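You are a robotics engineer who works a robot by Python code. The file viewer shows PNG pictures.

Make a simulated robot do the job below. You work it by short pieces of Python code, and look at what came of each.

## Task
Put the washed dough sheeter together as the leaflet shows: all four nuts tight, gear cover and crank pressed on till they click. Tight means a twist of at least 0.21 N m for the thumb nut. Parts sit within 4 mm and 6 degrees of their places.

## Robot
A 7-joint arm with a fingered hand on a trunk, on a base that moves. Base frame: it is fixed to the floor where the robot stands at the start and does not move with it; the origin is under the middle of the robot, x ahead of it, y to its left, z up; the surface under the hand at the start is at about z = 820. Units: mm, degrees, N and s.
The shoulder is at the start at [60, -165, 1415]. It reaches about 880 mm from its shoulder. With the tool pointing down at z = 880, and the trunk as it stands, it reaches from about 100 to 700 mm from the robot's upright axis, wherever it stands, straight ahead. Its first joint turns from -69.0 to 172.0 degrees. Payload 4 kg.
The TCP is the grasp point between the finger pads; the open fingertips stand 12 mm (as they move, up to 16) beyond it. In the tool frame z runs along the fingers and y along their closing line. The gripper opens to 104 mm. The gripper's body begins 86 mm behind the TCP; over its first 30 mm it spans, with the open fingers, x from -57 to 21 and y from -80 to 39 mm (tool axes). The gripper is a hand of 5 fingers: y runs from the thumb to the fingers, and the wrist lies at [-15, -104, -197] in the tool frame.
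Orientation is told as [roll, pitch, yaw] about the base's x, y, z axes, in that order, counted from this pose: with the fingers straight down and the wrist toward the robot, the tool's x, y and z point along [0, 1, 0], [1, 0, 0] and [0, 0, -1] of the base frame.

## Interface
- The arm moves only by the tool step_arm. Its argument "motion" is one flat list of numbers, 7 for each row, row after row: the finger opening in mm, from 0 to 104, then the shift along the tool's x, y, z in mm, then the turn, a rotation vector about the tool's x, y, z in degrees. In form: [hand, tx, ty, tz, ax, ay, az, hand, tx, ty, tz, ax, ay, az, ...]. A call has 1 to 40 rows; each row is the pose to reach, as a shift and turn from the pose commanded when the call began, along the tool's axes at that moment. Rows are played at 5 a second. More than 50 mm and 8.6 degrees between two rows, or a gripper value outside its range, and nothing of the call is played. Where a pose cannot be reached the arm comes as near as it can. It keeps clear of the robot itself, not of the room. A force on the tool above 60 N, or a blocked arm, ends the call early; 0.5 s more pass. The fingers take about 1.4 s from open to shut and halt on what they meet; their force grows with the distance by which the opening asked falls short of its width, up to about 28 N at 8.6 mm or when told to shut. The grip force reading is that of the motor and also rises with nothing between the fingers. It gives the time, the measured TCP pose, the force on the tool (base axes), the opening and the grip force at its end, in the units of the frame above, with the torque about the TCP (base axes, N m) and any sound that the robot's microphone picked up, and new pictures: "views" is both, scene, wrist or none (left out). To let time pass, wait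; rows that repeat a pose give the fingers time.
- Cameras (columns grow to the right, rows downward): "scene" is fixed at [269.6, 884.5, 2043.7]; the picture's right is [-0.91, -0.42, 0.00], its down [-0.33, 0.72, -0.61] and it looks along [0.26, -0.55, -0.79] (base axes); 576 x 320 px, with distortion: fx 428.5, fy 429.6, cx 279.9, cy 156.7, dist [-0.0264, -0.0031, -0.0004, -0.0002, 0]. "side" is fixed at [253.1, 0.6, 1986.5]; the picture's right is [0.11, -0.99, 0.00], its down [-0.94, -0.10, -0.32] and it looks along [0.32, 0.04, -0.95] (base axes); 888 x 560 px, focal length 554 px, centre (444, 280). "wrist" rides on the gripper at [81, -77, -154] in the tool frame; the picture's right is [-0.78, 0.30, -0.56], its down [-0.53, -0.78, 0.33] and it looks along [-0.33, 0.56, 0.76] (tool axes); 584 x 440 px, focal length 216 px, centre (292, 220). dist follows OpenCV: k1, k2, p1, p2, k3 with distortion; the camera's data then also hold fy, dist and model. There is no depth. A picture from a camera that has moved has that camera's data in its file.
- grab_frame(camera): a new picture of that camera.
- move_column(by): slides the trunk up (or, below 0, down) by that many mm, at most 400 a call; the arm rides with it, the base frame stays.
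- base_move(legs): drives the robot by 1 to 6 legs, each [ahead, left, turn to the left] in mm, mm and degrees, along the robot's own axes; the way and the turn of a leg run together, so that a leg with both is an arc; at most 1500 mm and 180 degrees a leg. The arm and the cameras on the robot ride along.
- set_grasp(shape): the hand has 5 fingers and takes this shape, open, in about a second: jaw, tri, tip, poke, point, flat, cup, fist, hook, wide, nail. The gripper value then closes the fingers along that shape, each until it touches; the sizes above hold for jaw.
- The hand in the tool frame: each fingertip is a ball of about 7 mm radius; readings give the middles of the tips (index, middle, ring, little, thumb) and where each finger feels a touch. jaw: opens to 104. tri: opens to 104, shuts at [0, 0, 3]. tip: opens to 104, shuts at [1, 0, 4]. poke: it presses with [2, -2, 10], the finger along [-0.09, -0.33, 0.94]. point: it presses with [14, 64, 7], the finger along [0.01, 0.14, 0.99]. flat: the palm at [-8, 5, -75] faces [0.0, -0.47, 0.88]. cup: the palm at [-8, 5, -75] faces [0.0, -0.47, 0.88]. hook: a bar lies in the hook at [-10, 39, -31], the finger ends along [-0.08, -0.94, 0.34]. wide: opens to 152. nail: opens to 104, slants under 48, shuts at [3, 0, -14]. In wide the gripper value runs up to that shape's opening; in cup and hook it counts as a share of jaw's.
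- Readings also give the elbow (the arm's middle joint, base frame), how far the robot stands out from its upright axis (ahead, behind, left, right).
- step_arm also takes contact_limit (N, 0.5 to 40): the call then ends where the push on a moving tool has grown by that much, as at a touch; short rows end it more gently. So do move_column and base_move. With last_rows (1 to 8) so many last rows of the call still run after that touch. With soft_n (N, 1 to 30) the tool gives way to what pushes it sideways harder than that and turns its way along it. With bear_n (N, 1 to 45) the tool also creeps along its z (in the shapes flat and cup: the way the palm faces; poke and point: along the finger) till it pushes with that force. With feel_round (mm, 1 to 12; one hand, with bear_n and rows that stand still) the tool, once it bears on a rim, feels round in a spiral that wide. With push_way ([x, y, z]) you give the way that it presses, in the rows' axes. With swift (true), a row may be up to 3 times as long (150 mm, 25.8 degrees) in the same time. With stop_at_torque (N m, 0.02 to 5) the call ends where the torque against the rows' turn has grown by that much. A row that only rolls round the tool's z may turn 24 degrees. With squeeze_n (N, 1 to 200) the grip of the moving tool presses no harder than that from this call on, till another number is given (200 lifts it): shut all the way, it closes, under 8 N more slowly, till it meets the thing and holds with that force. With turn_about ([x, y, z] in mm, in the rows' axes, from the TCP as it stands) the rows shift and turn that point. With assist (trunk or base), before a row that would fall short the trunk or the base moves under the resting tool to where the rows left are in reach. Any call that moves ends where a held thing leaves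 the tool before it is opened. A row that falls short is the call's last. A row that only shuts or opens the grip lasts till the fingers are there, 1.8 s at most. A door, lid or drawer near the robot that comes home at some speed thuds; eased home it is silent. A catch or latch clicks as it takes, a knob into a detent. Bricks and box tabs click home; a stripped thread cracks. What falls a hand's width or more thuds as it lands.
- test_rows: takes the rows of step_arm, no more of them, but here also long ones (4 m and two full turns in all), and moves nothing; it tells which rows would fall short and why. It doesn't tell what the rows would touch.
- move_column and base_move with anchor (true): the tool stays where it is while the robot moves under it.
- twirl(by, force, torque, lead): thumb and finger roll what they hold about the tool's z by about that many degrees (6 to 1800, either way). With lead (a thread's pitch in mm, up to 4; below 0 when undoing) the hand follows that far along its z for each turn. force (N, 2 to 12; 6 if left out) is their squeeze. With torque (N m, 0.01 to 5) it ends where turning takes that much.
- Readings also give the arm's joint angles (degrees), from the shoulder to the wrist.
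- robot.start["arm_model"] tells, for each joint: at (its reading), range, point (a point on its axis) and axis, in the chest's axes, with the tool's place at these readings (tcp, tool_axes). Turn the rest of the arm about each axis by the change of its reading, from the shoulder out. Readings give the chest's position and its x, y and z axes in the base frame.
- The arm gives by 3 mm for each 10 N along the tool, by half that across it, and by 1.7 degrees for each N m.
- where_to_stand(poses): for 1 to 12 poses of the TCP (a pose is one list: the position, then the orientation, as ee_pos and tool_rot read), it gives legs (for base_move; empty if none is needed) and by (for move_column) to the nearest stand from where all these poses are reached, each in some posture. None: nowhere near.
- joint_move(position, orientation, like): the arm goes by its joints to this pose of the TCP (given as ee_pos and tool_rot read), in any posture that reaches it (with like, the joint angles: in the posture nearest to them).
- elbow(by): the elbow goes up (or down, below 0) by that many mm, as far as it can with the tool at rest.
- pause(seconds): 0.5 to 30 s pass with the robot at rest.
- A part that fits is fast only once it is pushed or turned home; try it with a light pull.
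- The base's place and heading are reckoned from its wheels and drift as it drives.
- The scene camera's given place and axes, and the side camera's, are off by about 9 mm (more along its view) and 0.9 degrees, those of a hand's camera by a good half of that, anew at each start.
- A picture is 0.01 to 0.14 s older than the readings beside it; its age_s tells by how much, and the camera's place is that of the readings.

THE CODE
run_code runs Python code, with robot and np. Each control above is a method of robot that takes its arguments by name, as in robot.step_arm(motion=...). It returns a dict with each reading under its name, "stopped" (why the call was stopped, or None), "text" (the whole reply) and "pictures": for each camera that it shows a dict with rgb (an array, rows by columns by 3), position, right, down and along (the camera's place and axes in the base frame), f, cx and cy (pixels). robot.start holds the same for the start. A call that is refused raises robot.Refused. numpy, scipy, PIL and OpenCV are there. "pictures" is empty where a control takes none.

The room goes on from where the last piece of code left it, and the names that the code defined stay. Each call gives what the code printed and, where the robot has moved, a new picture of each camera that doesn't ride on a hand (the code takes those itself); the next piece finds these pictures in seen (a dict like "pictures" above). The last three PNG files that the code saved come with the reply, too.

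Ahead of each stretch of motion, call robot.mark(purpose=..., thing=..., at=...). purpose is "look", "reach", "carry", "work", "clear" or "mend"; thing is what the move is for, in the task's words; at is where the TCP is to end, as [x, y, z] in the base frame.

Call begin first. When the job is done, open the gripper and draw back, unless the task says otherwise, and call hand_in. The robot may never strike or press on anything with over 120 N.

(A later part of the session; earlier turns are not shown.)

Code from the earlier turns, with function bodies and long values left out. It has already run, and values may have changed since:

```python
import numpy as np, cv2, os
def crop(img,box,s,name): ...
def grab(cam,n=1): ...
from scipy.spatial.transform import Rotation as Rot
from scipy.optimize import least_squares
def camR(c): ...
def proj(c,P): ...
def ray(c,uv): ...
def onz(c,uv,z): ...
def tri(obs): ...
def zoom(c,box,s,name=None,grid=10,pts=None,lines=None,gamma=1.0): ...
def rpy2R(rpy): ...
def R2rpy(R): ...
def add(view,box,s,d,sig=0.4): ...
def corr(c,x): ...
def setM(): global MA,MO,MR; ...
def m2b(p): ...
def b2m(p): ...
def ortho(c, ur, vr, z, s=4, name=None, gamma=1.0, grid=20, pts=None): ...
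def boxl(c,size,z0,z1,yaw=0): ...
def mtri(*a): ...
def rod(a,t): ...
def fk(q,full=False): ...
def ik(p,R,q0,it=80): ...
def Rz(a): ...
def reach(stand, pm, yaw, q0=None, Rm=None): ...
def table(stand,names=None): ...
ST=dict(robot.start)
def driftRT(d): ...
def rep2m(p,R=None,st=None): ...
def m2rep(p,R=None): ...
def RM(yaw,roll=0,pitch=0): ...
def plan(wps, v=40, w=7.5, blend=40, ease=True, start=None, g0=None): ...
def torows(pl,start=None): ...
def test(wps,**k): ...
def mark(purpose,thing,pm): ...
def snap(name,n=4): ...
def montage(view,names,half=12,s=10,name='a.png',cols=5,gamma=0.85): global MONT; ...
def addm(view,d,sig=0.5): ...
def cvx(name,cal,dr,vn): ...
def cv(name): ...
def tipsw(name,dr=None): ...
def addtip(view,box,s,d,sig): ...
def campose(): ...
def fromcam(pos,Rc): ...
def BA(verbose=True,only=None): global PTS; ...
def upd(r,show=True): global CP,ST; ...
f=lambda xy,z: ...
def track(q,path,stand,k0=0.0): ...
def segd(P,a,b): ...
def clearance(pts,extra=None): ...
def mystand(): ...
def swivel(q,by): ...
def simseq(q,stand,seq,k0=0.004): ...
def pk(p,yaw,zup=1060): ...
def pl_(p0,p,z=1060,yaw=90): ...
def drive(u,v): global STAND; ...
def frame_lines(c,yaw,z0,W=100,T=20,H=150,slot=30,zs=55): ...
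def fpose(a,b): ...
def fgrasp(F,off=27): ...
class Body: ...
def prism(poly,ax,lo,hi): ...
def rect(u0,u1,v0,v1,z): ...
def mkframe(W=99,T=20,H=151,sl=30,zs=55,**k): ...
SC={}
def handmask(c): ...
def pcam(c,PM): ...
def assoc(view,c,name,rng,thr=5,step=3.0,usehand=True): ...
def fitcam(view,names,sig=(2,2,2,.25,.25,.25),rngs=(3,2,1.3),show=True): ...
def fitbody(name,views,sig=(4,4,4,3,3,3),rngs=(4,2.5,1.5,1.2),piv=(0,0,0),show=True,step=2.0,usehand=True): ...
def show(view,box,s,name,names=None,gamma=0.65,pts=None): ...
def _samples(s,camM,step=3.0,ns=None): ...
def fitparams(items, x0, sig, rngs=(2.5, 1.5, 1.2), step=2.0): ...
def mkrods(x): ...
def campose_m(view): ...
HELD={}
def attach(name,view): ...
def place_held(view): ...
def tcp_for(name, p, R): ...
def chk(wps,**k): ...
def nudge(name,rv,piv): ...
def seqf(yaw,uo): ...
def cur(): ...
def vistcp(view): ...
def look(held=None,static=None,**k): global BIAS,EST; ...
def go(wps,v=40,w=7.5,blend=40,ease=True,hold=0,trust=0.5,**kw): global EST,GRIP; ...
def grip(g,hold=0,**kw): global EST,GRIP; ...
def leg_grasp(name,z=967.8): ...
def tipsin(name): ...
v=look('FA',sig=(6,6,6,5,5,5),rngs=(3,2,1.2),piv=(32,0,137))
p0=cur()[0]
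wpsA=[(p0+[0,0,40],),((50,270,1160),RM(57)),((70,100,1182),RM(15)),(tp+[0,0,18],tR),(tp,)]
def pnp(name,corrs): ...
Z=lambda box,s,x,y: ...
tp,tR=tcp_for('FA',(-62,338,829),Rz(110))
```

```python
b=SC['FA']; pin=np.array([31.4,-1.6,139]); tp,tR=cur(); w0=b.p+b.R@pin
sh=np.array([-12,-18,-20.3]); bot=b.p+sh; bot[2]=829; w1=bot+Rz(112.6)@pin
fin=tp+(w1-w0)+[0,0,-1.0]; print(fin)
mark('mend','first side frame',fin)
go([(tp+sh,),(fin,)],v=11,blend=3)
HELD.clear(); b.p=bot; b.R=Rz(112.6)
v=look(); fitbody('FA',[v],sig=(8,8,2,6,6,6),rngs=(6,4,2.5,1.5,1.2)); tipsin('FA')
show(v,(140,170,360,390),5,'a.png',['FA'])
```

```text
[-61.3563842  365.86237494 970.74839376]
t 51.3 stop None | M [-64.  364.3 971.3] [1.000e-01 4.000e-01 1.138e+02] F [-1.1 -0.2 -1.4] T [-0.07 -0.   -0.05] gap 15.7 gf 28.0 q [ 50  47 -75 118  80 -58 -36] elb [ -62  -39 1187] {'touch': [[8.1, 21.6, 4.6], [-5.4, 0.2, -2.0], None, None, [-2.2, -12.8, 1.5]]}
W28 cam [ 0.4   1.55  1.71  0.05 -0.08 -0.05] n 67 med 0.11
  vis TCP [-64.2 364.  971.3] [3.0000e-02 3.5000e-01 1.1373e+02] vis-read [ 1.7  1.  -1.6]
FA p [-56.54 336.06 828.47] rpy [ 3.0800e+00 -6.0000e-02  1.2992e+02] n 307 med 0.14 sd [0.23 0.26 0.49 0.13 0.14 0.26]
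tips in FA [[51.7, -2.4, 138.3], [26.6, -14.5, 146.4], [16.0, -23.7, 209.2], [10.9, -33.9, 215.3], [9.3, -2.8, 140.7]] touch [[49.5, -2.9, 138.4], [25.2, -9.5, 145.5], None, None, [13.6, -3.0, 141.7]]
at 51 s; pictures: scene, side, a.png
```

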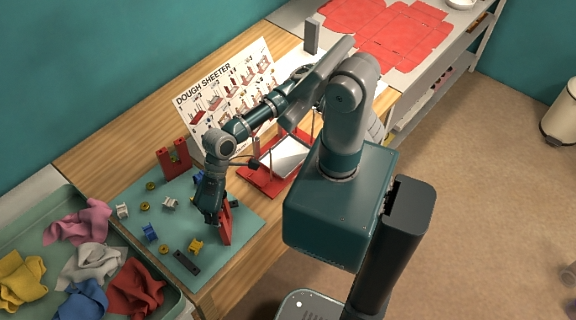

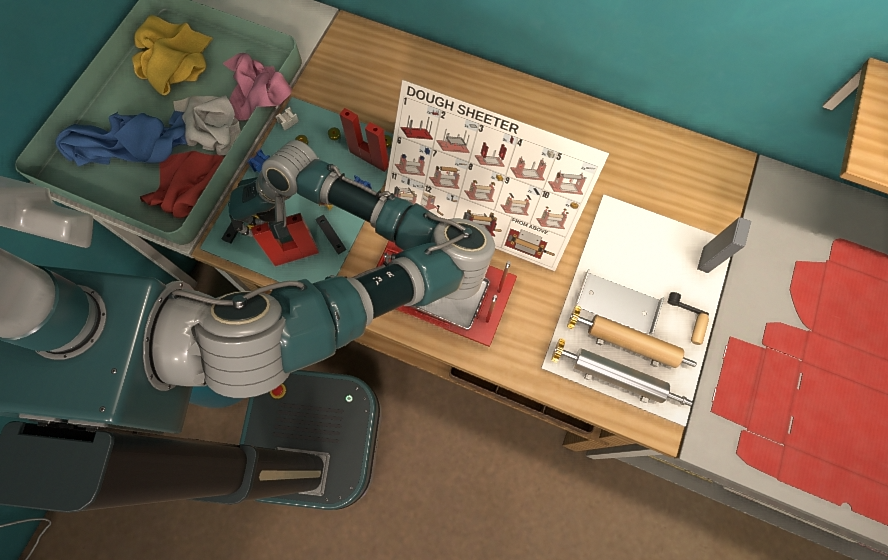

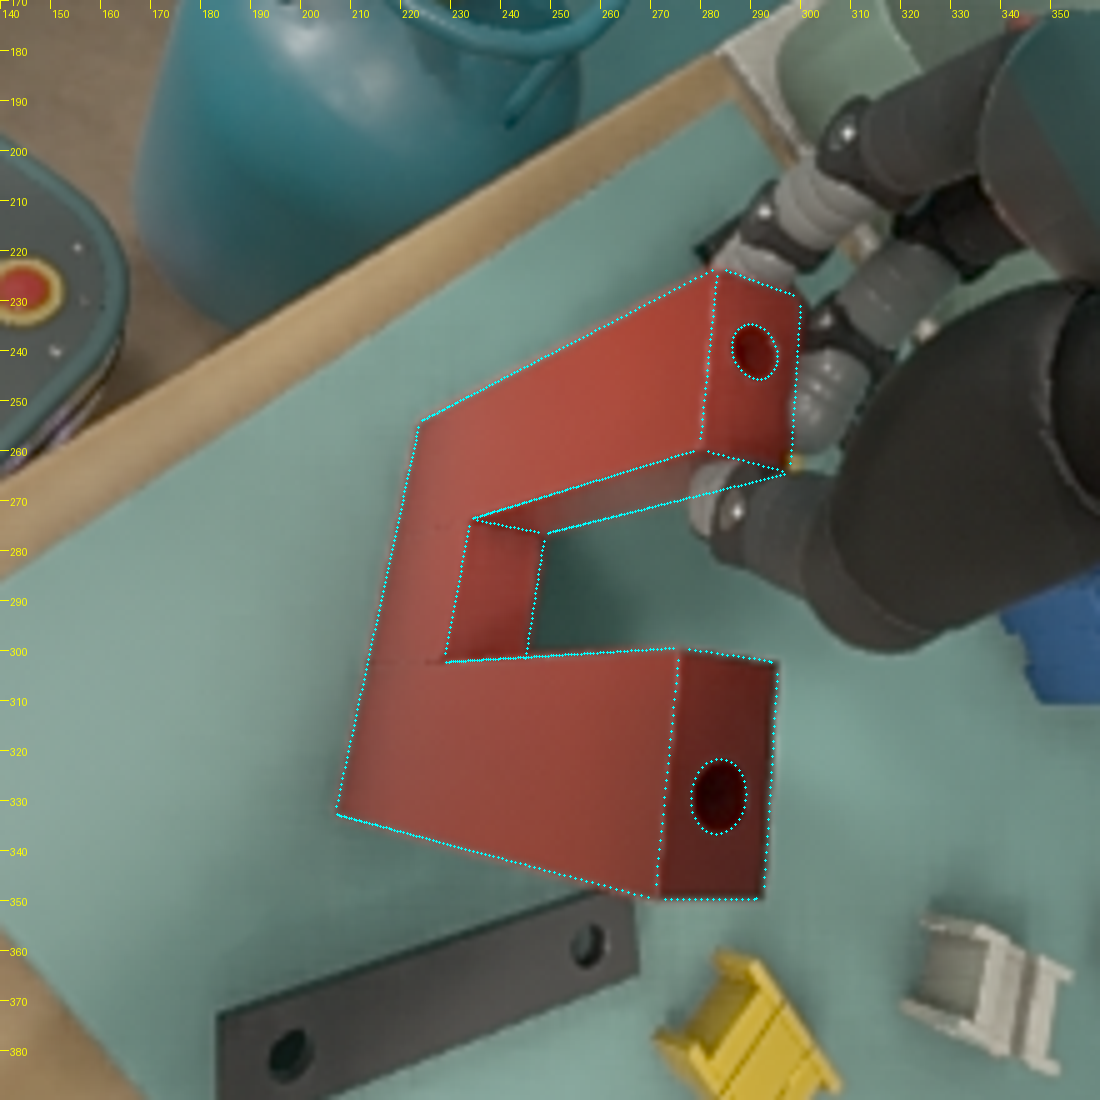

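```python
tp,tR=cur(); ey=Rz(130)[:,1]
go([(tp+7.0*ey+[0,0,-1.0],)],v=4,ease=False)
grip(44)
b=SC['FA']; b.R=Rz(128); b.p[2]=828.6
v=look(); fitbody('FA',[v],sig=(8,8,2,6,6,6),rngs=(6,4,2.5,1.5,1.2)); tipsin('FA')
show(v,(140,170,360,390),5,'a.png',['FA'])
```

```text
t 52.1 stop None | M [-68.9 360.4 969.8] [  0.    0.2 113.8] F [-1.5  2.7  2.5] T [-0.08 -0.07  0.04] gap 16.9 gf 28.0 q [ 50  48 -75 119  80 -57 -36] elb [ -66  -45 1186] {'touch': [[3.7, 21.6, 4.4], [-4.7, 0.2, 0.8], None, None, [-0.6, -12.1, 1.6]]}
t 54.2 stop None | M [-68.8 360.3 969.6] [1.000e-01 2.000e-01 1.138e+02] F [-0.7  0.6  0.7] T [ 0.02 -0.01 -0.01] gap 42.8 gf 0.0 q [ 50  48 -75 119  80 -57 -36] elb [ -66  -45 1186] {'mean force': [-0.32, 0.26, -0.01]}
W29 cam [ 0.87  0.6  -0.1   0.16 -0.16  0.01] n 70 med 0.12
  vis TCP [-68.5 360.  971. ] [-1.0000e-02  2.4000e-01  1.1378e+02] vis-read [ 2.1  0.7 -0.1]
FA p [-57.23 334.93 828.02] rpy [-2.0000e-02  9.0000e-02  1.3135e+02] n 332 med 0.19 sd [0.24 0.26 0.54 0.14 0.12 0.22]
tips in FA [[56.8, -9.0, 139.4], [50.8, -24.6, 139.0], [12.2, -30.1, 199.0], [7.8, -41.3, 205.5], [-2.9, 0.5, 140.4]] touch []
at 54 s; pictures: scene, side, a.png
```

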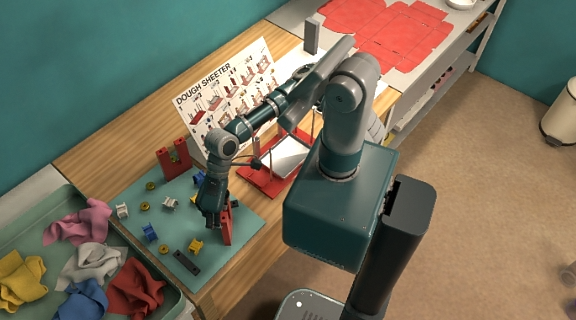

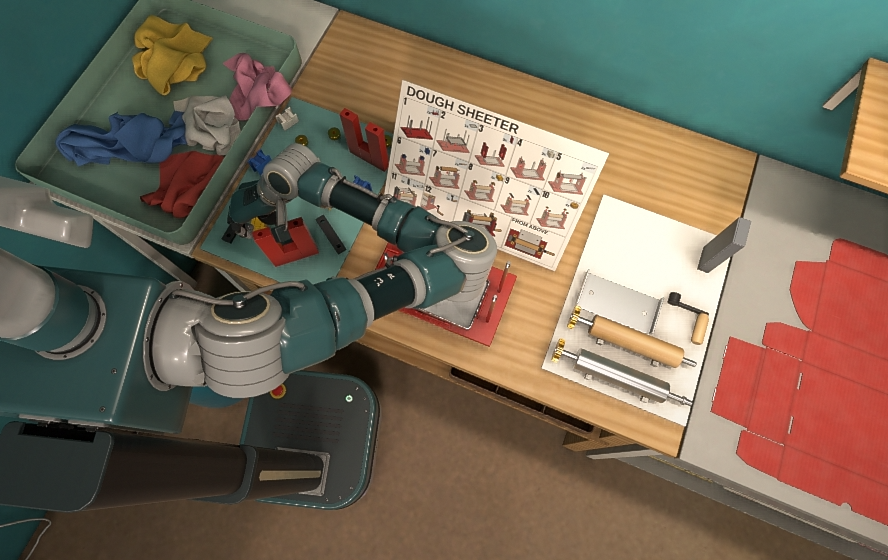

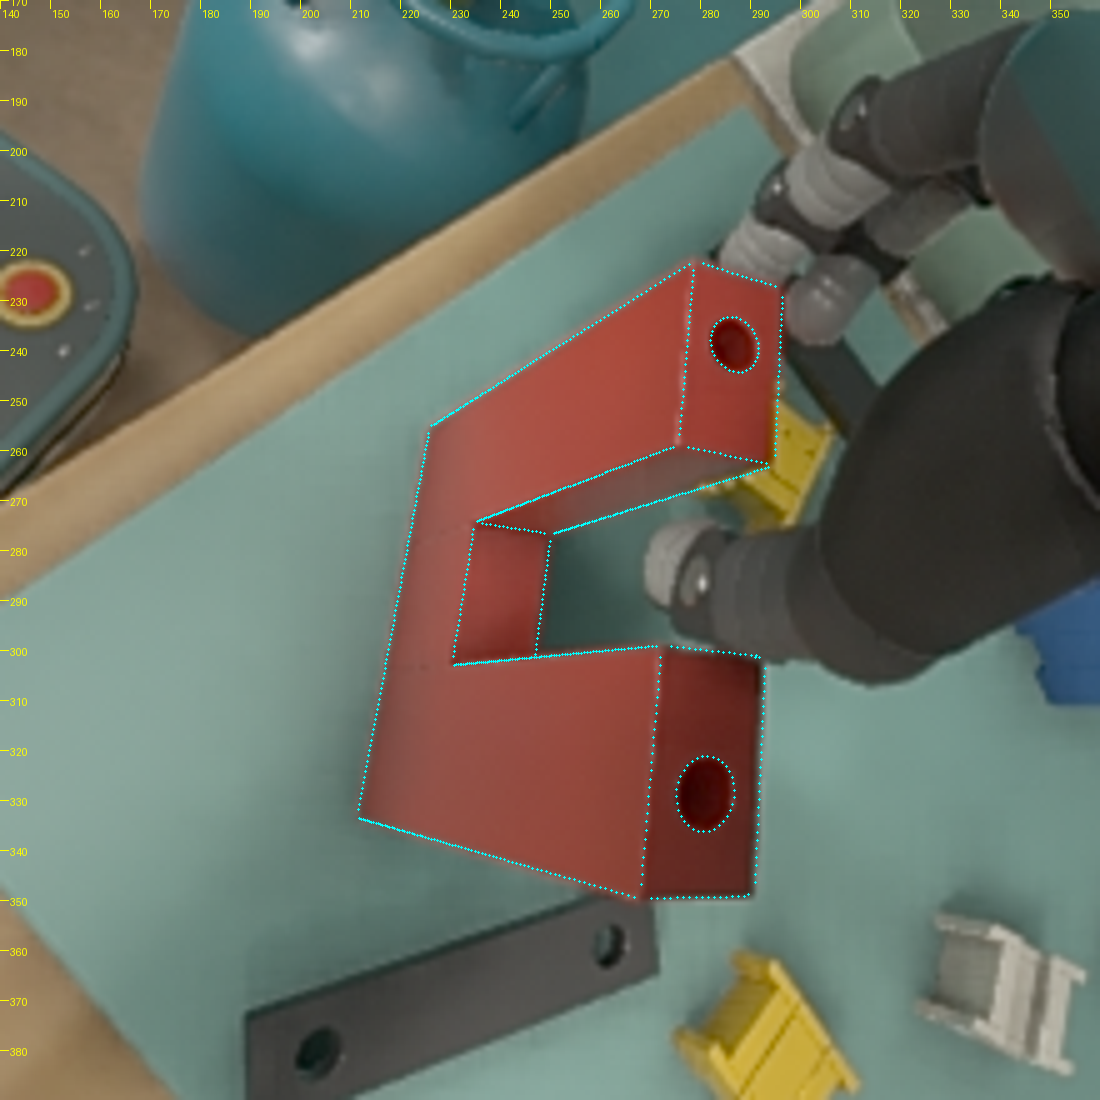

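```python
def leg_grasp(name,depth=18,pitch=8,tx=0.8):
    b=SC[name]; yaw=np.degrees(np.arctan2(b.R[1,0],b.R[0,0])); R=RM(yaw,0,pitch); p=b.p+b.R@[32.7,0,149-depth]-R@[tx,-1.0,3.5]; return p,R
g,Rg=leg_grasp('FA'); mark('mend','first side frame',g)
tp,tR=cur()
go([(tp+Rz(114)@[2,0,22],),(g+[0,0,42],Rg)],v=25,blend=8)
upd(robot.set_grasp(shape='tip')); GRIP=104; print(ST['fingertips'])
go([(g+[0,0,31],Rg,44)],v=5,hold=2); print(ST['fingertips'])
v=look(); fitbody('FA',[v],sig=(2,2,1,1,1,1),rngs=(3,2,1.2)); tipsin('FA')
show(v,(140,170,360,390),5,'a.png',['FA']); snap('C30'); zoom(cv('C30'),(170,130,270,260),8,'b.png',gamma=0.7)
```

```text
t 56.5 stop None | M [ -78.6  360.4 1002.9] [  0.3   8.  131.2] F [ 0.7  0.4 -0.5] T [ 0.01 -0.02  0.01] gap 42.8 gf 0.0 q [ 58  42 -77 120  84 -72 -43] elb [ -34   -4 1203] {}
t 57.4 stop None | M [ -78.7  360.5 1002.8] [  0.3   8.  131.2] F [-0.5 -0.9  1.2] T [ 0.05 -0.03 -0.01] gap 96.2 gf 0.0 q [ 58  42 -77 120  84 -72 -43] elb [ -34   -4 1203] {}
[[0.9, 57.9, 3.2], [-8.9, -4.3, -42.5], [-25.1, -6.7, -56.0], [-37.1, -7.6, -62.5], [-0.2, -59.4, 1.9]]
t 59.0 stop None | M [-79.8 362.  993.8] [ -0.2   7.9 131.7] F [-0.7  0.6 -0.3] T [-0.   -0.03  0.03] gap 38.6 gf 0.1 q [ 57  41 -78 120  83 -71 -43] elb [ -35   -5 1200] {'mean force': [0.05, 0.0, 0.1]}
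[[1.1, 25.3, 4.4], [-9.1, -4.1, -46.6], [-25.4, -6.9, -54.7], [-37.1, -7.6, -62.5], [-0.7, -26.8, 2.8]]
W30 cam [ 0.76  0.52  0.29  0.14 -0.21 -0.1 ] n 79 med 0.1
  vis TCP [-80.1 362.4 994.1] [ -0.32   7.82 131.47] vis-read [ 1.6  1.2 -0.4]
FA p [-57.23 334.73 827.3 ] rpy [-3.0000e-02  3.0000e-02  1.3141e+02] n 347 med 0.18 sd [0.25 0.3  0.58 0.14 0.13 0.22]
tips in FA [[60.3, -0.2, 159.0], [38.1, -10.2, 213.6], [36.4, -26.4, 222.1], [36.8, -38.1, 230.0], [8.9, -2.0, 167.7]] touch []
at 59 s; pictures: scene, side, a.png, b.png
```

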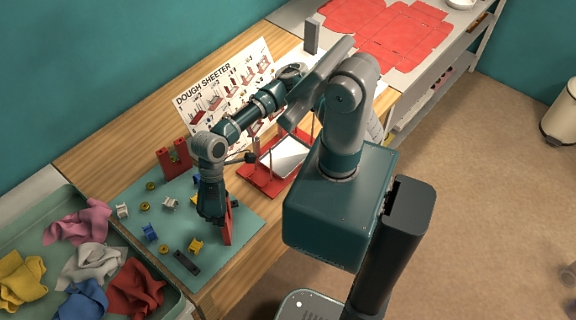

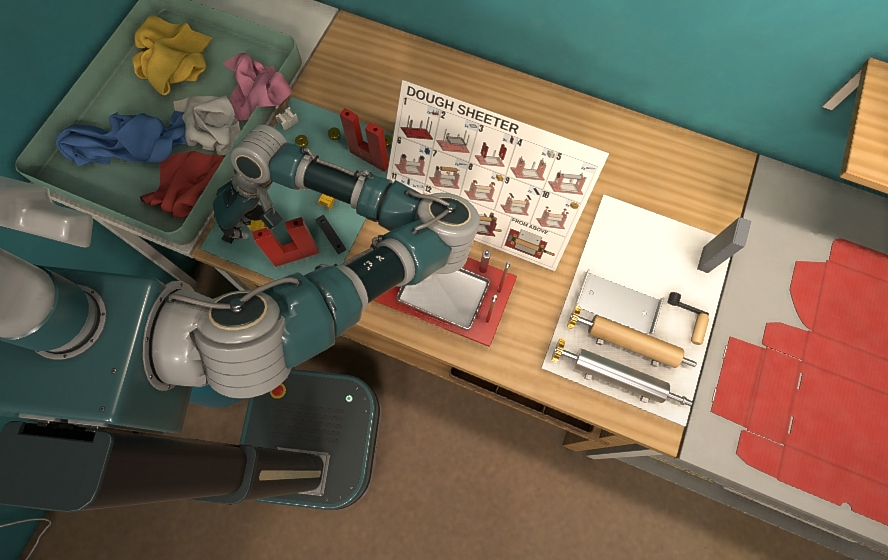

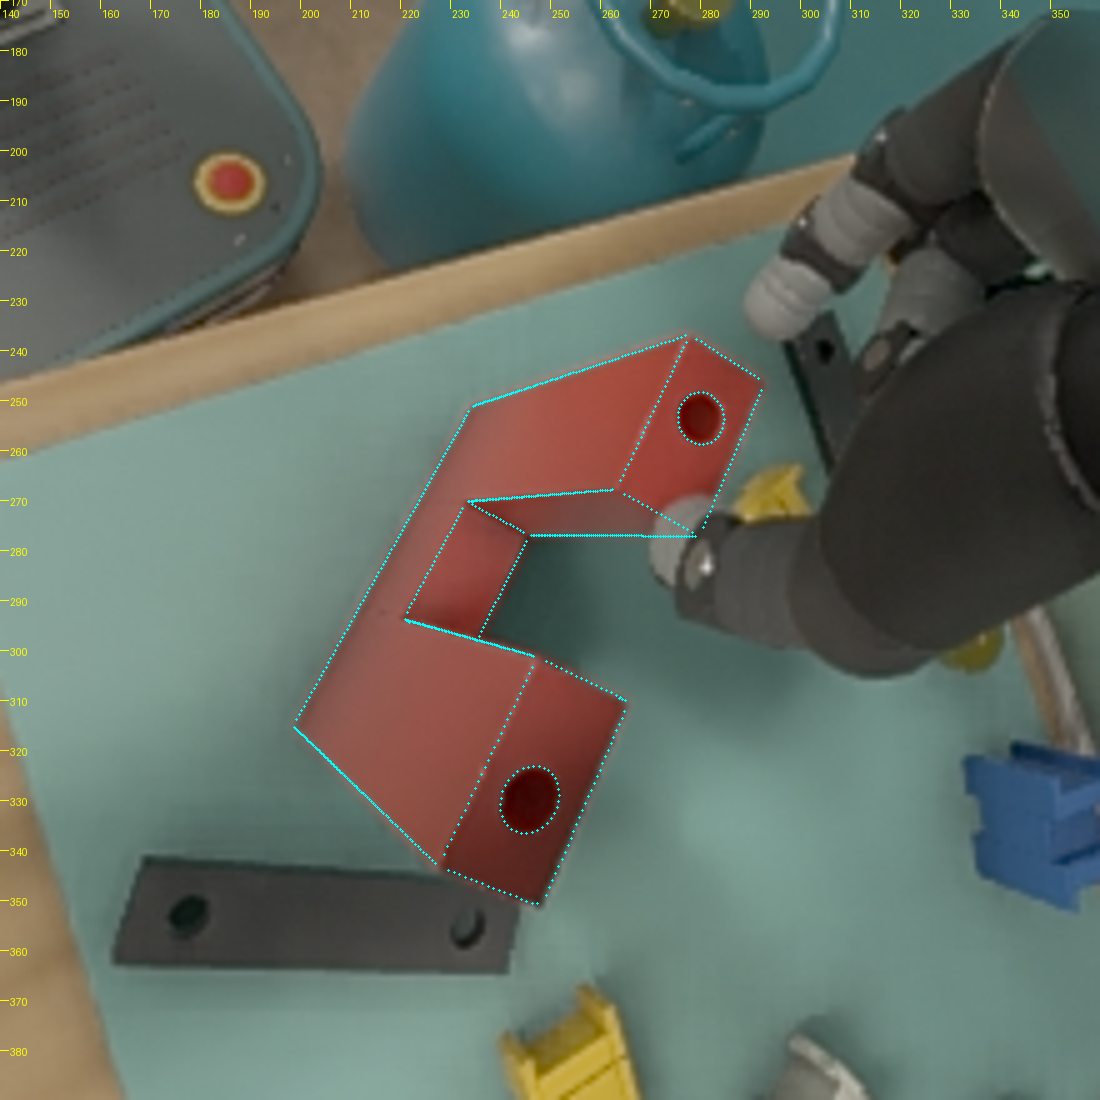

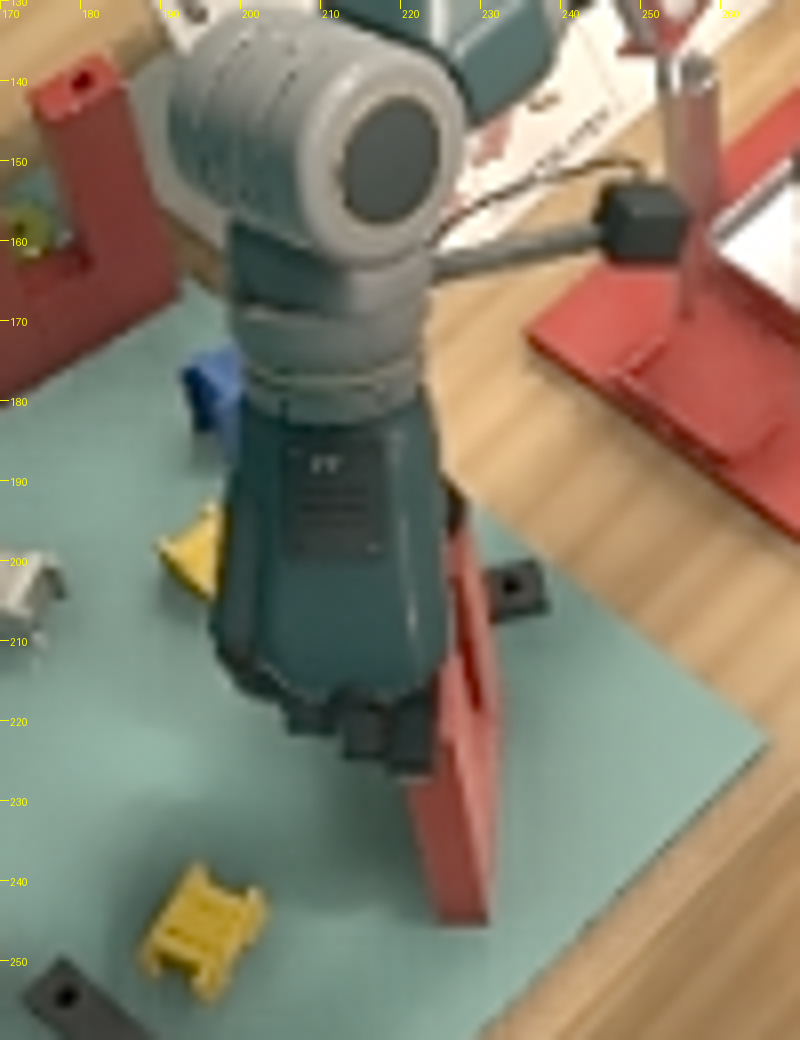

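```python
g,Rg=leg_grasp('FA',tx=0.3)
go([(g+[0,0,27],Rg,49),(g,Rg,49)],v=9,blend=0)
grip(0); print(ST['fingertips'])
v=look(); attach('FA',v); fitbody('FA',[v]); attach('FA',v); tipsin('FA')
mark('carry','first side frame',(32,-110,970))
go([(cur()[0]+[0,0,20],)],v=8,hold=3)
print(ST['fingertips'])
v=look('FA',sig=(6,6,6,5,5,5),rngs=(6,4,2.5,1.5,1.2),piv=(32,0,131)); tipsin('FA')
show(v,(160,190,340,370),6,'a.png',['FA'])
```

```text
t 60.7 stop None | M [-80.2 361.6 961.4] [  0.2   7.8 131.6] F [-0.   0.1  0.7] T [0.01 0.   0.01] gap 48.3 gf 0.1 q [ 54  41 -79 116  81 -69 -46] elb [ -43   -4 1188] {}
t 62.5 stop None | M [-80.3 361.1 961.5] [  0.3   7.6 131.7] F [-0.1  0.4 -0.3] T [0.07 0.05 0.03] gap 25.1 gf 27.7 q [ 54  41 -79 116  81 -68 -46] elb [ -41   -6 1187] {'mean force': [0.15, 0.02, 0.15], 'touch': [[0.8, 14.6, 3.2], None, None, None, [-0.1, -19.8, 2.4]]}
[[-0.7, 17.3, 4.1], [-9.2, -2.6, -52.1], [-25.2, -6.9, -60.1], [-36.1, -8.7, -67.1], [0.4, -25.7, 2.7]]
W31 cam [ 0.68  1.58  1.21  0.09 -0.16 -0.07] n 68 med 0.16
  vis TCP [-79.6 361.5 961. ] [  0.23   7.56 131.58] vis-read [ 2.5  1.5 -1.1]
FA p [-57.3  334.81 828.16] rpy [ 2.0000e-02 -1.0000e-02  1.3155e+02] n 313 med 0.23 sd [0.23 0.26 0.53 0.13 0.13 0.22]
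tips in FA [[51.4, -1.6, 126.4], [39.1, -10.3, 184.7], [35.9, -26.4, 193.2], [35.0, -37.3, 200.3], [9.0, -0.5, 133.5]] touch [[48.9, -0.1, 127.7], None, None, None, [14.9, -1.0, 133.0]]
t 64.2 stop None | M [-79.6 362.4 980.9] [  0.4   7.7 131.2] F [ 0.1  0.  -6.3] T [0.21 0.17 0.02] gap 24.6 gf 28.0 q [ 56  41 -78 118  82 -70 -44] elb [ -41   -6 1196] {'mean force': [0.28, 0.5, -6.04], 'touch': [[0.0, 14.1, 4.0], None, None, None, [0.1, -21.5, 1.9]]}
[[-0.7, 17.3, 4.1], [-8.3, -1.5, -58.2], [-25.2, -3.6, -66.2], [-37.4, -6.3, -69.9], [0.4, -25.7, 2.7]]
W32 cam [ 0.74  0.88  0.12  0.14 -0.04 -0.03] n 70 med 0.15
  vis TCP [-80.5 361.9 981.2] [  0.29   7.83 131.09] vis-read [ 1.3  0.9 -0.6]
FA p [-58.26 338.3  847.74] rpy [ -1.13  -1.14 130.08] n 312 med 0.2 sd [0.19 0.2  0.5  0.13 0.13 0.2 ]
tips in FA [[51.5, -1.1, 126.0], [42.7, -10.4, 190.3], [42.2, -27.6, 198.1], [40.3, -39.9, 201.8], [9.2, -0.9, 134.1]] touch [[48.3, -0.4, 126.6], None, None, None, [13.5, -1.1, 134.2]]
at 64 s; pictures: scene, side, a.png
```

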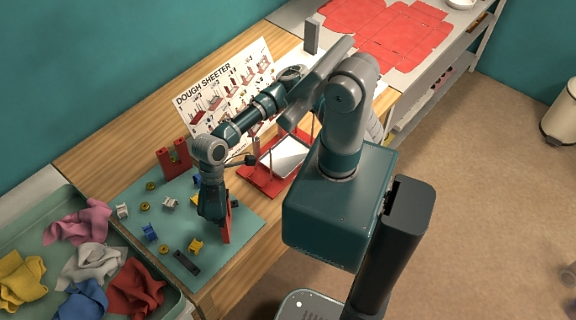

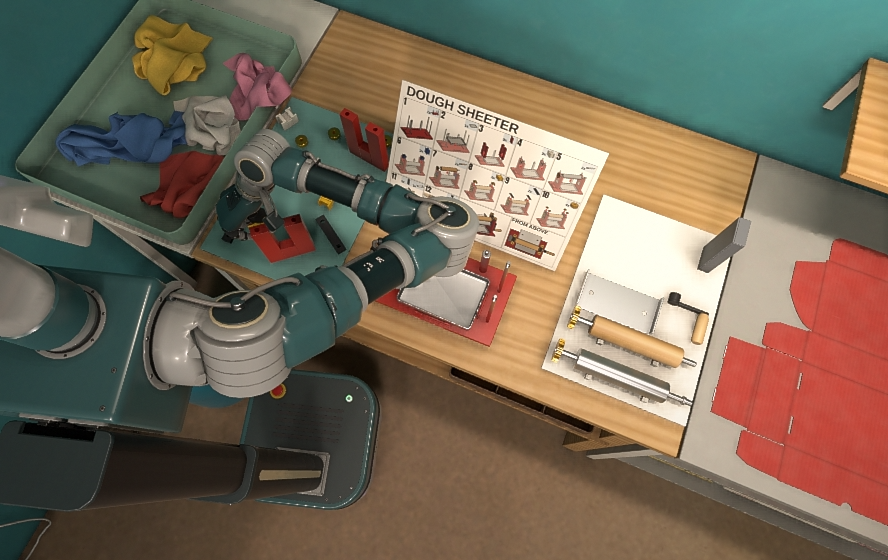

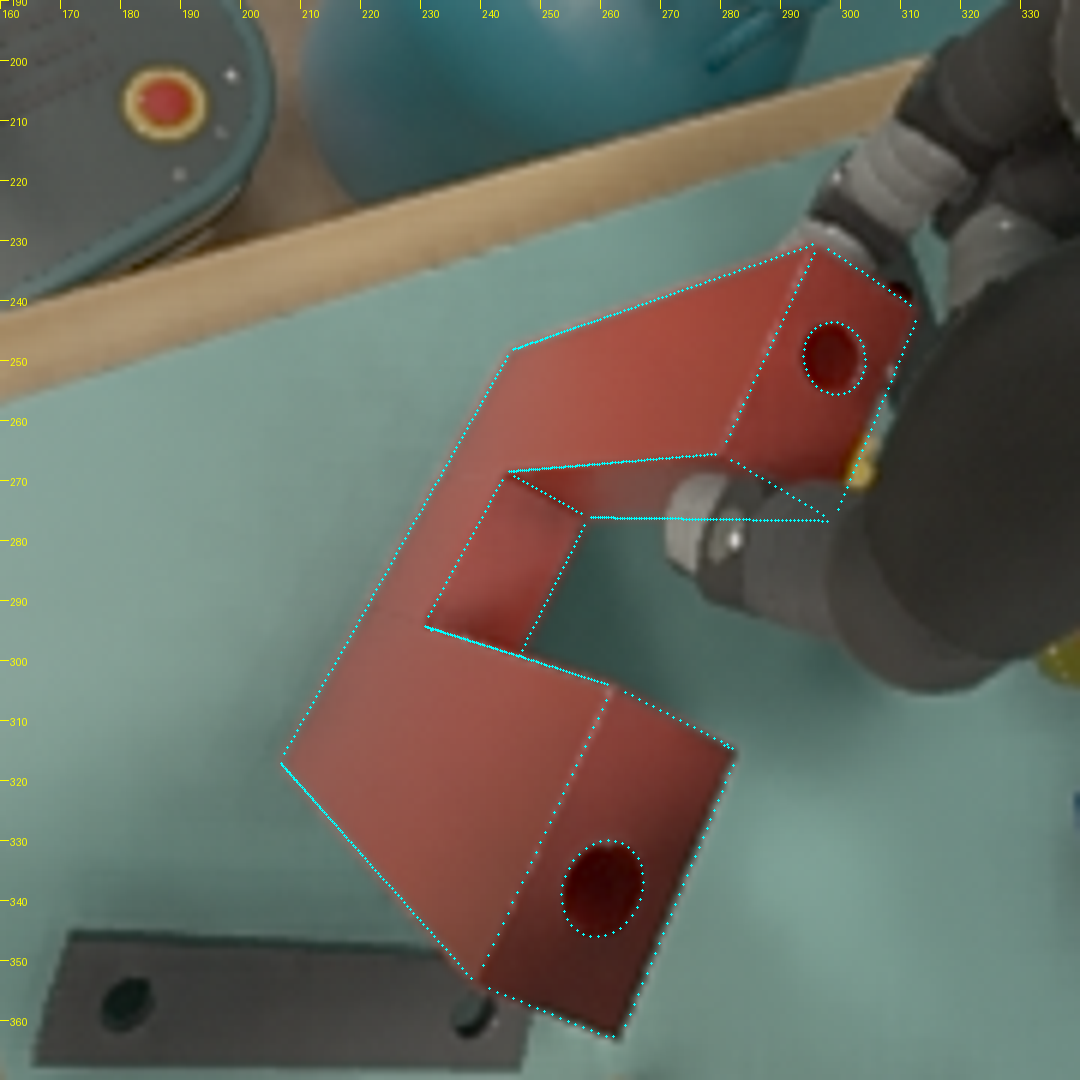

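```python
tp,tR=tcp_for('FA',(0,-110,1024),Rz(0)); print(tp,R2rpy(tR))
p0=cur()[0]
wpsA=[(p0+[0,0,40],),((40,280,1155),RM(80,0,8)),((70,110,1175),RM(30,0,8)),(tp+[0,0,14],tR),(tp,)]
chk(wpsA,v=28,w=6,blend=70)
go(wpsA,v=28,w=6,blend=70,hold=1)
v=look('FA',sig=(6,6,6,5,5,5),rngs=(6,4,2.5,1.5,1.2),piv=(32,0,131)); tipsin('FA')
show(v,(60,130,380,400),4,'a.png')
```

```text
[  35.00744796 -110.82516522 1156.77589248] [1.4597069  8.94782745 1.19015403]
rows 29 err 0 clear 141 lim 17 [ 66 119 -72 116  92 -55  17] | every row is in reach
t 71.2 stop None | M [  39.1 -109.3 1159.6] [1.2 8.7 1.3] F [-1.2 -0.2 -5.7] T [-0.02 -0.19 -0.01] gap 23.1 gf 28.6 q [ 66 118 -70 117  91 -57  19] elb [-350 -201 1401] {'touch': [[0.0, 15.3, 3.3], None, None, None, [0.2, -19.9, 1.3]]}
W33 cam [-2.1   1.59 -0.55  0.02 -0.06 -0.06] n 566 med 0.19
  vis TCP [  35.3 -108.6 1159. ] [1.24 8.66 1.23] vis-read [-2.1  1.8 -1.2]
FA p [ 1.02000e+00 -1.11000e+02  1.02501e+03] rpy [-1.1  -0.16  1.48] n 314 med 0.16 sd [0.11 0.27 0.58 0.12 0.13 0.19]
tips in FA [[51.2, -1.7, 127.2], [42.1, -11.8, 191.3], [41.1, -29.0, 198.8], [38.9, -41.4, 202.4], [8.9, -0.6, 135.2]] touch [[49.3, -1.0, 128.3], None, None, None, [14.9, -0.8, 135.7]]
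at 71 s; pictures: scene, side, a.png
```

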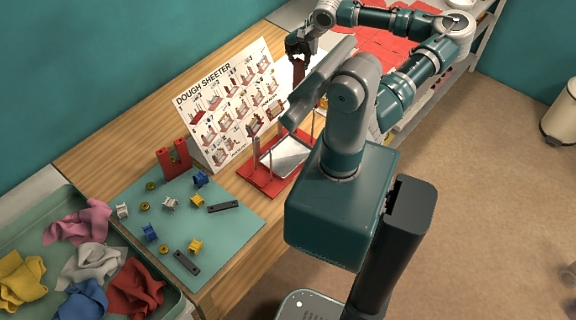

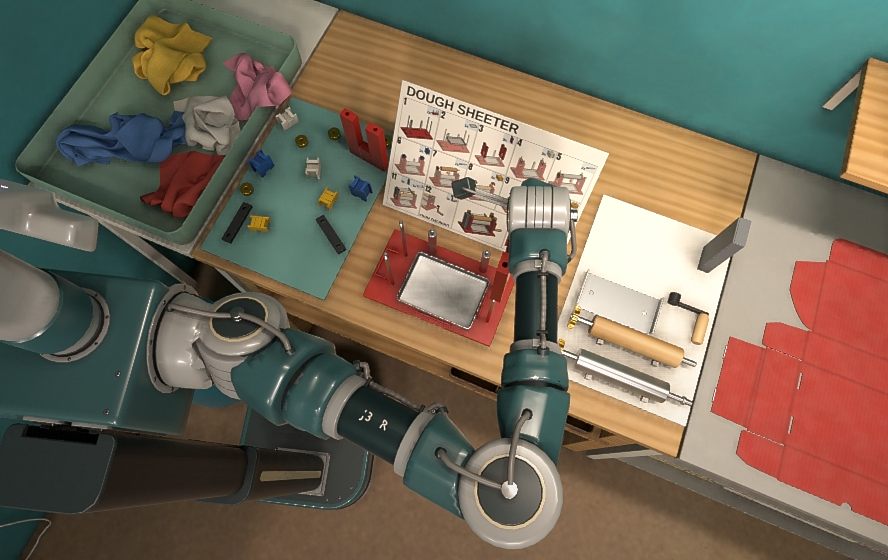

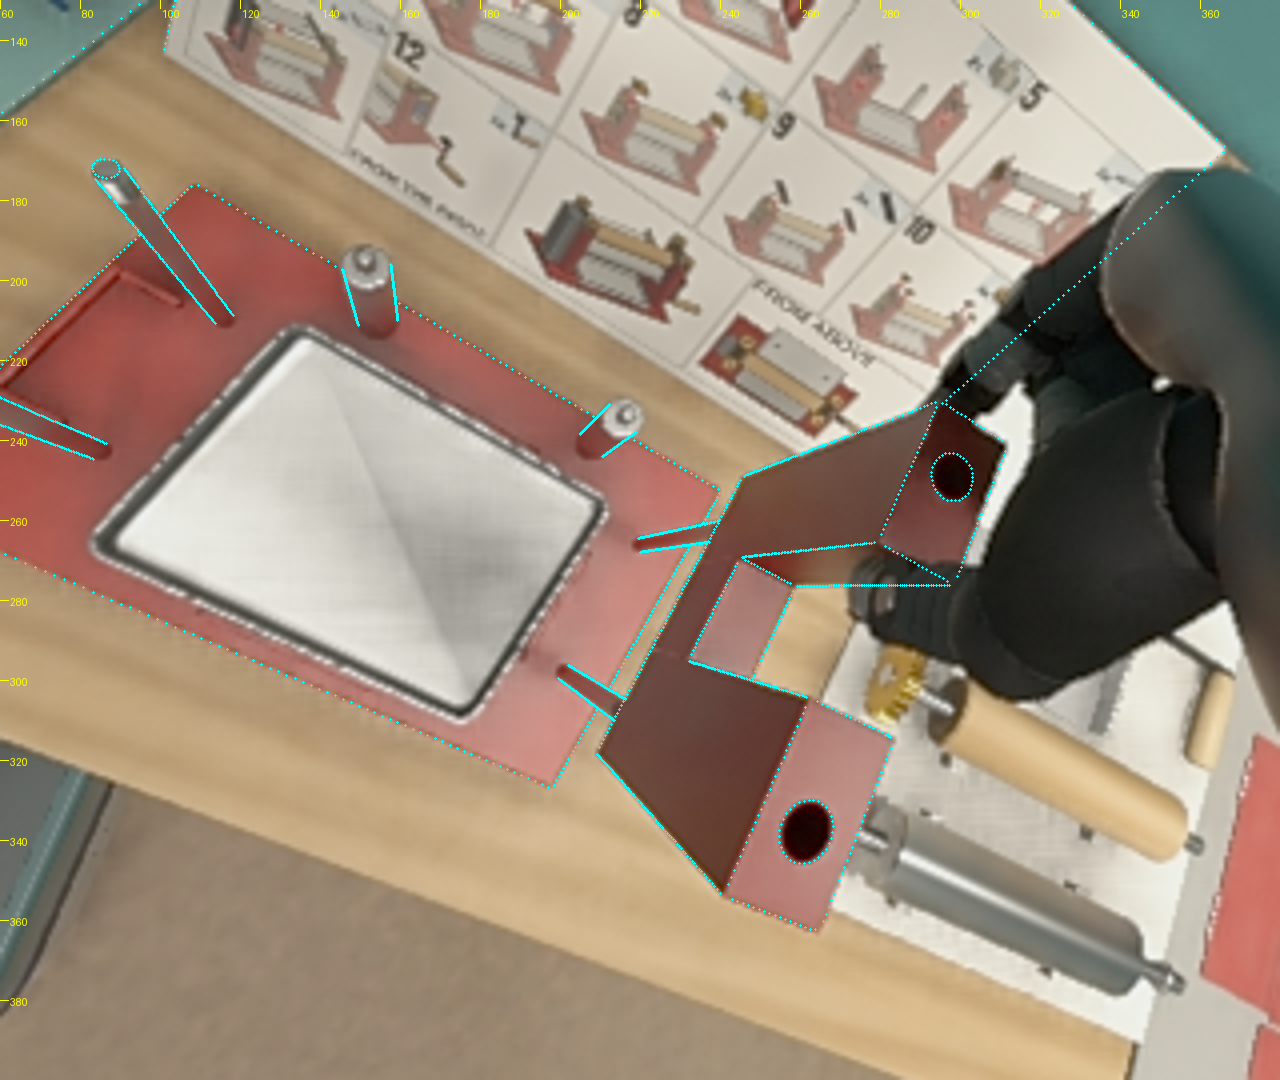

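```python
def eul(name): return Rot.from_matrix(SC[name].R).as_euler('xyz',degrees=True)
VR,VL,U0=-110.15,109.6,-0.16
e=eul('FA'); tp,tR=tcp_for('FA',(U0,VR,1015),Rot.from_euler('xyz',[e[0],0,0],degrees=True).as_matrix())
go([(tp,tR)],v=5,hold=1)
v=look('FA',sig=(3,3,3,3,3,3),rngs=(3,2,1.2),piv=(32,0,131))
snap('S33');snap('C33')
show(v,(170,210,330,380),6,'a.png'); show('C33',(270,40,340,150),9,'b.png')
```

```text
t 72.3 stop None | M [  35.9 -109.1 1148.7] [1.1 8.9 0.1] F [-0.1 -0.8 -5.8] T [ 0.01 -0.23 -0.01] gap 23.1 gf 28.0 q [ 66 118 -71 118  89 -55  21] elb [-345 -200 1403] {'touch': [[0.4, 14.6, 3.8], None, None, None, [0.2, -20.3, 1.7]]}
W34 cam [-1.86  0.4  -1.3  -0.01 -0.02 -0.15] n 559 med 0.19
  vis TCP [  35.4 -108.9 1149.2] [1.09 8.89 0.02] vis-read [-1.2  1.7 -0.4]
FA p [ 4.40000e-01 -1.08800e+02  1.01512e+03] rpy [-0.48  0.08 -0.18] n 312 med 0.15 sd [0.11 0.26 0.55 0.12 0.14 0.19]
at 72 s; pictures: scene, side, a.png, b.png
```

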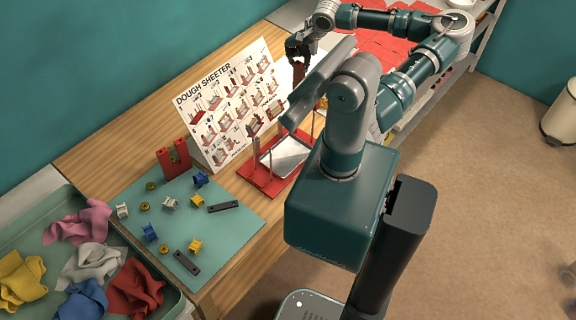

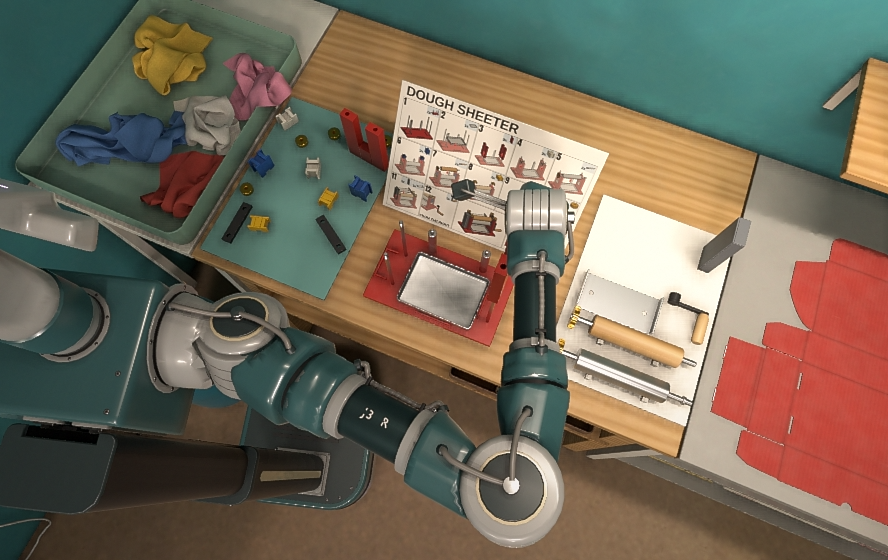

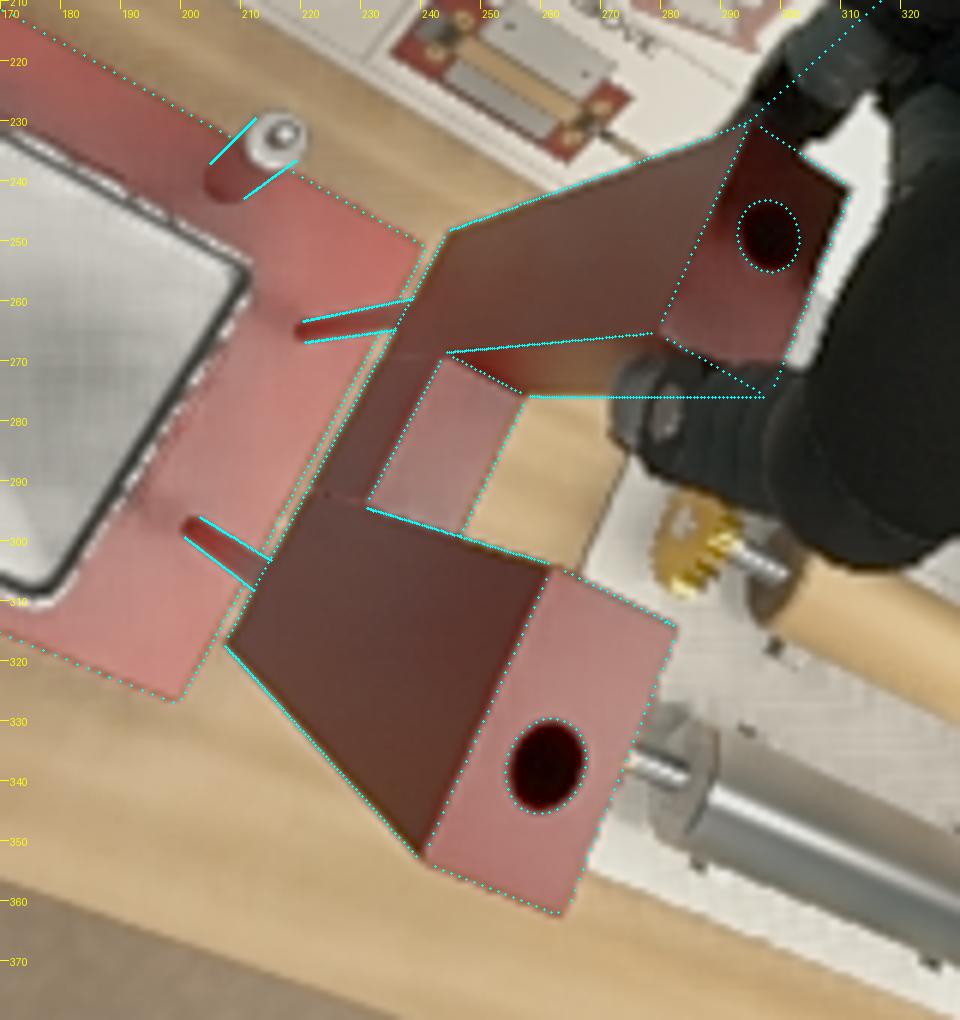

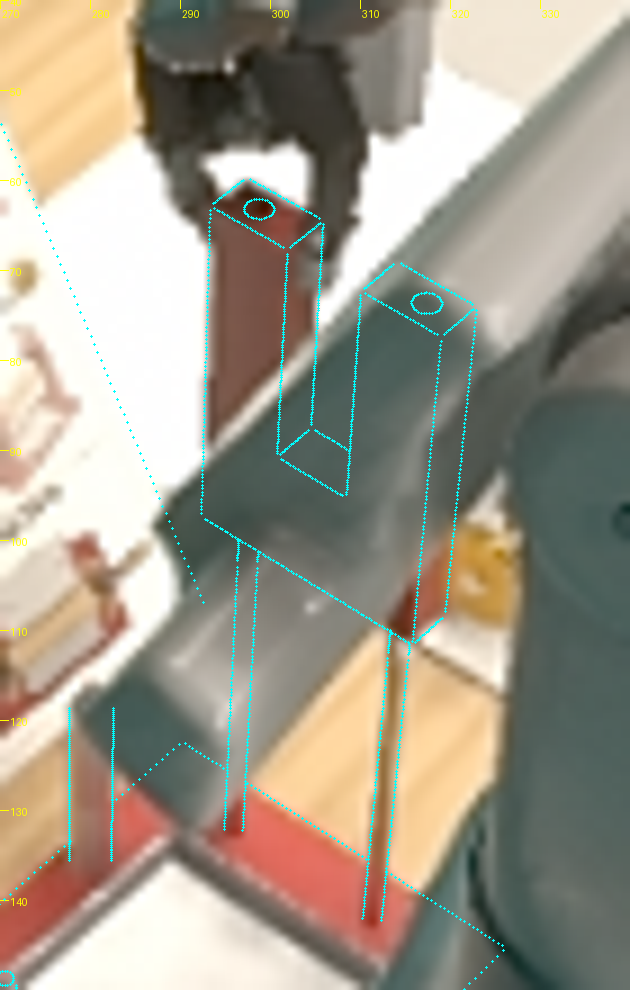

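```python
tp,tR=cur(); d=np.array([U0,VR,0])-SC['FA'].p*[1,1,0]
go([(tp+d+[0,0,-2],),(tp+d+[0,0,-22],)],v=2.5,blend=0,ease=False,contact_limit=3)
v=look('FA',sig=(3,3,3,3,3,3),rngs=(3,2,1.2),piv=(32,0,131))
show(v,(170,210,330,380),6,'a.png')
```

```text
t 73.7 stop stopped in row 4: the force on the tool changed by as much as was asked; the commanded pose now lies on the row's line, as far along as the tool got | M [  33.7 -111.7 1145.3] [1. 9. 0.] F [ 0.1 -0.1 -4.2] T [-0.01 -0.21  0.  ] gap 23.2 gf 27.5 q [ 67 118 -73 118  89 -55  21] elb [-351 -199 1401] {'touch': [[-0.4, 14.8, 3.6], None, None, None, [0.0, -20.1, 1.7]], 'stopped in row 4': "the force on the tool changed by as much as was asked; the commanded pose now lies on the row's line, as far along as the tool got"}
W35 cam [-1.96  1.04 -1.46 -0.01 -0.12 -0.1 ] n 559 med 0.2
  vis TCP [  33.6 -111.5 1144.9] [1.1  8.83 0.01] vis-read [-1.1  1.8 -1. ]
FA p [  -1.26 -112.33 1011.05] rpy [-0.93  0.08 -0.17] n 318 med 0.16 sd [0.11 0.27 0.56 0.12 0.13 0.19]
at 74 s; pictures: scene, side, a.png
```

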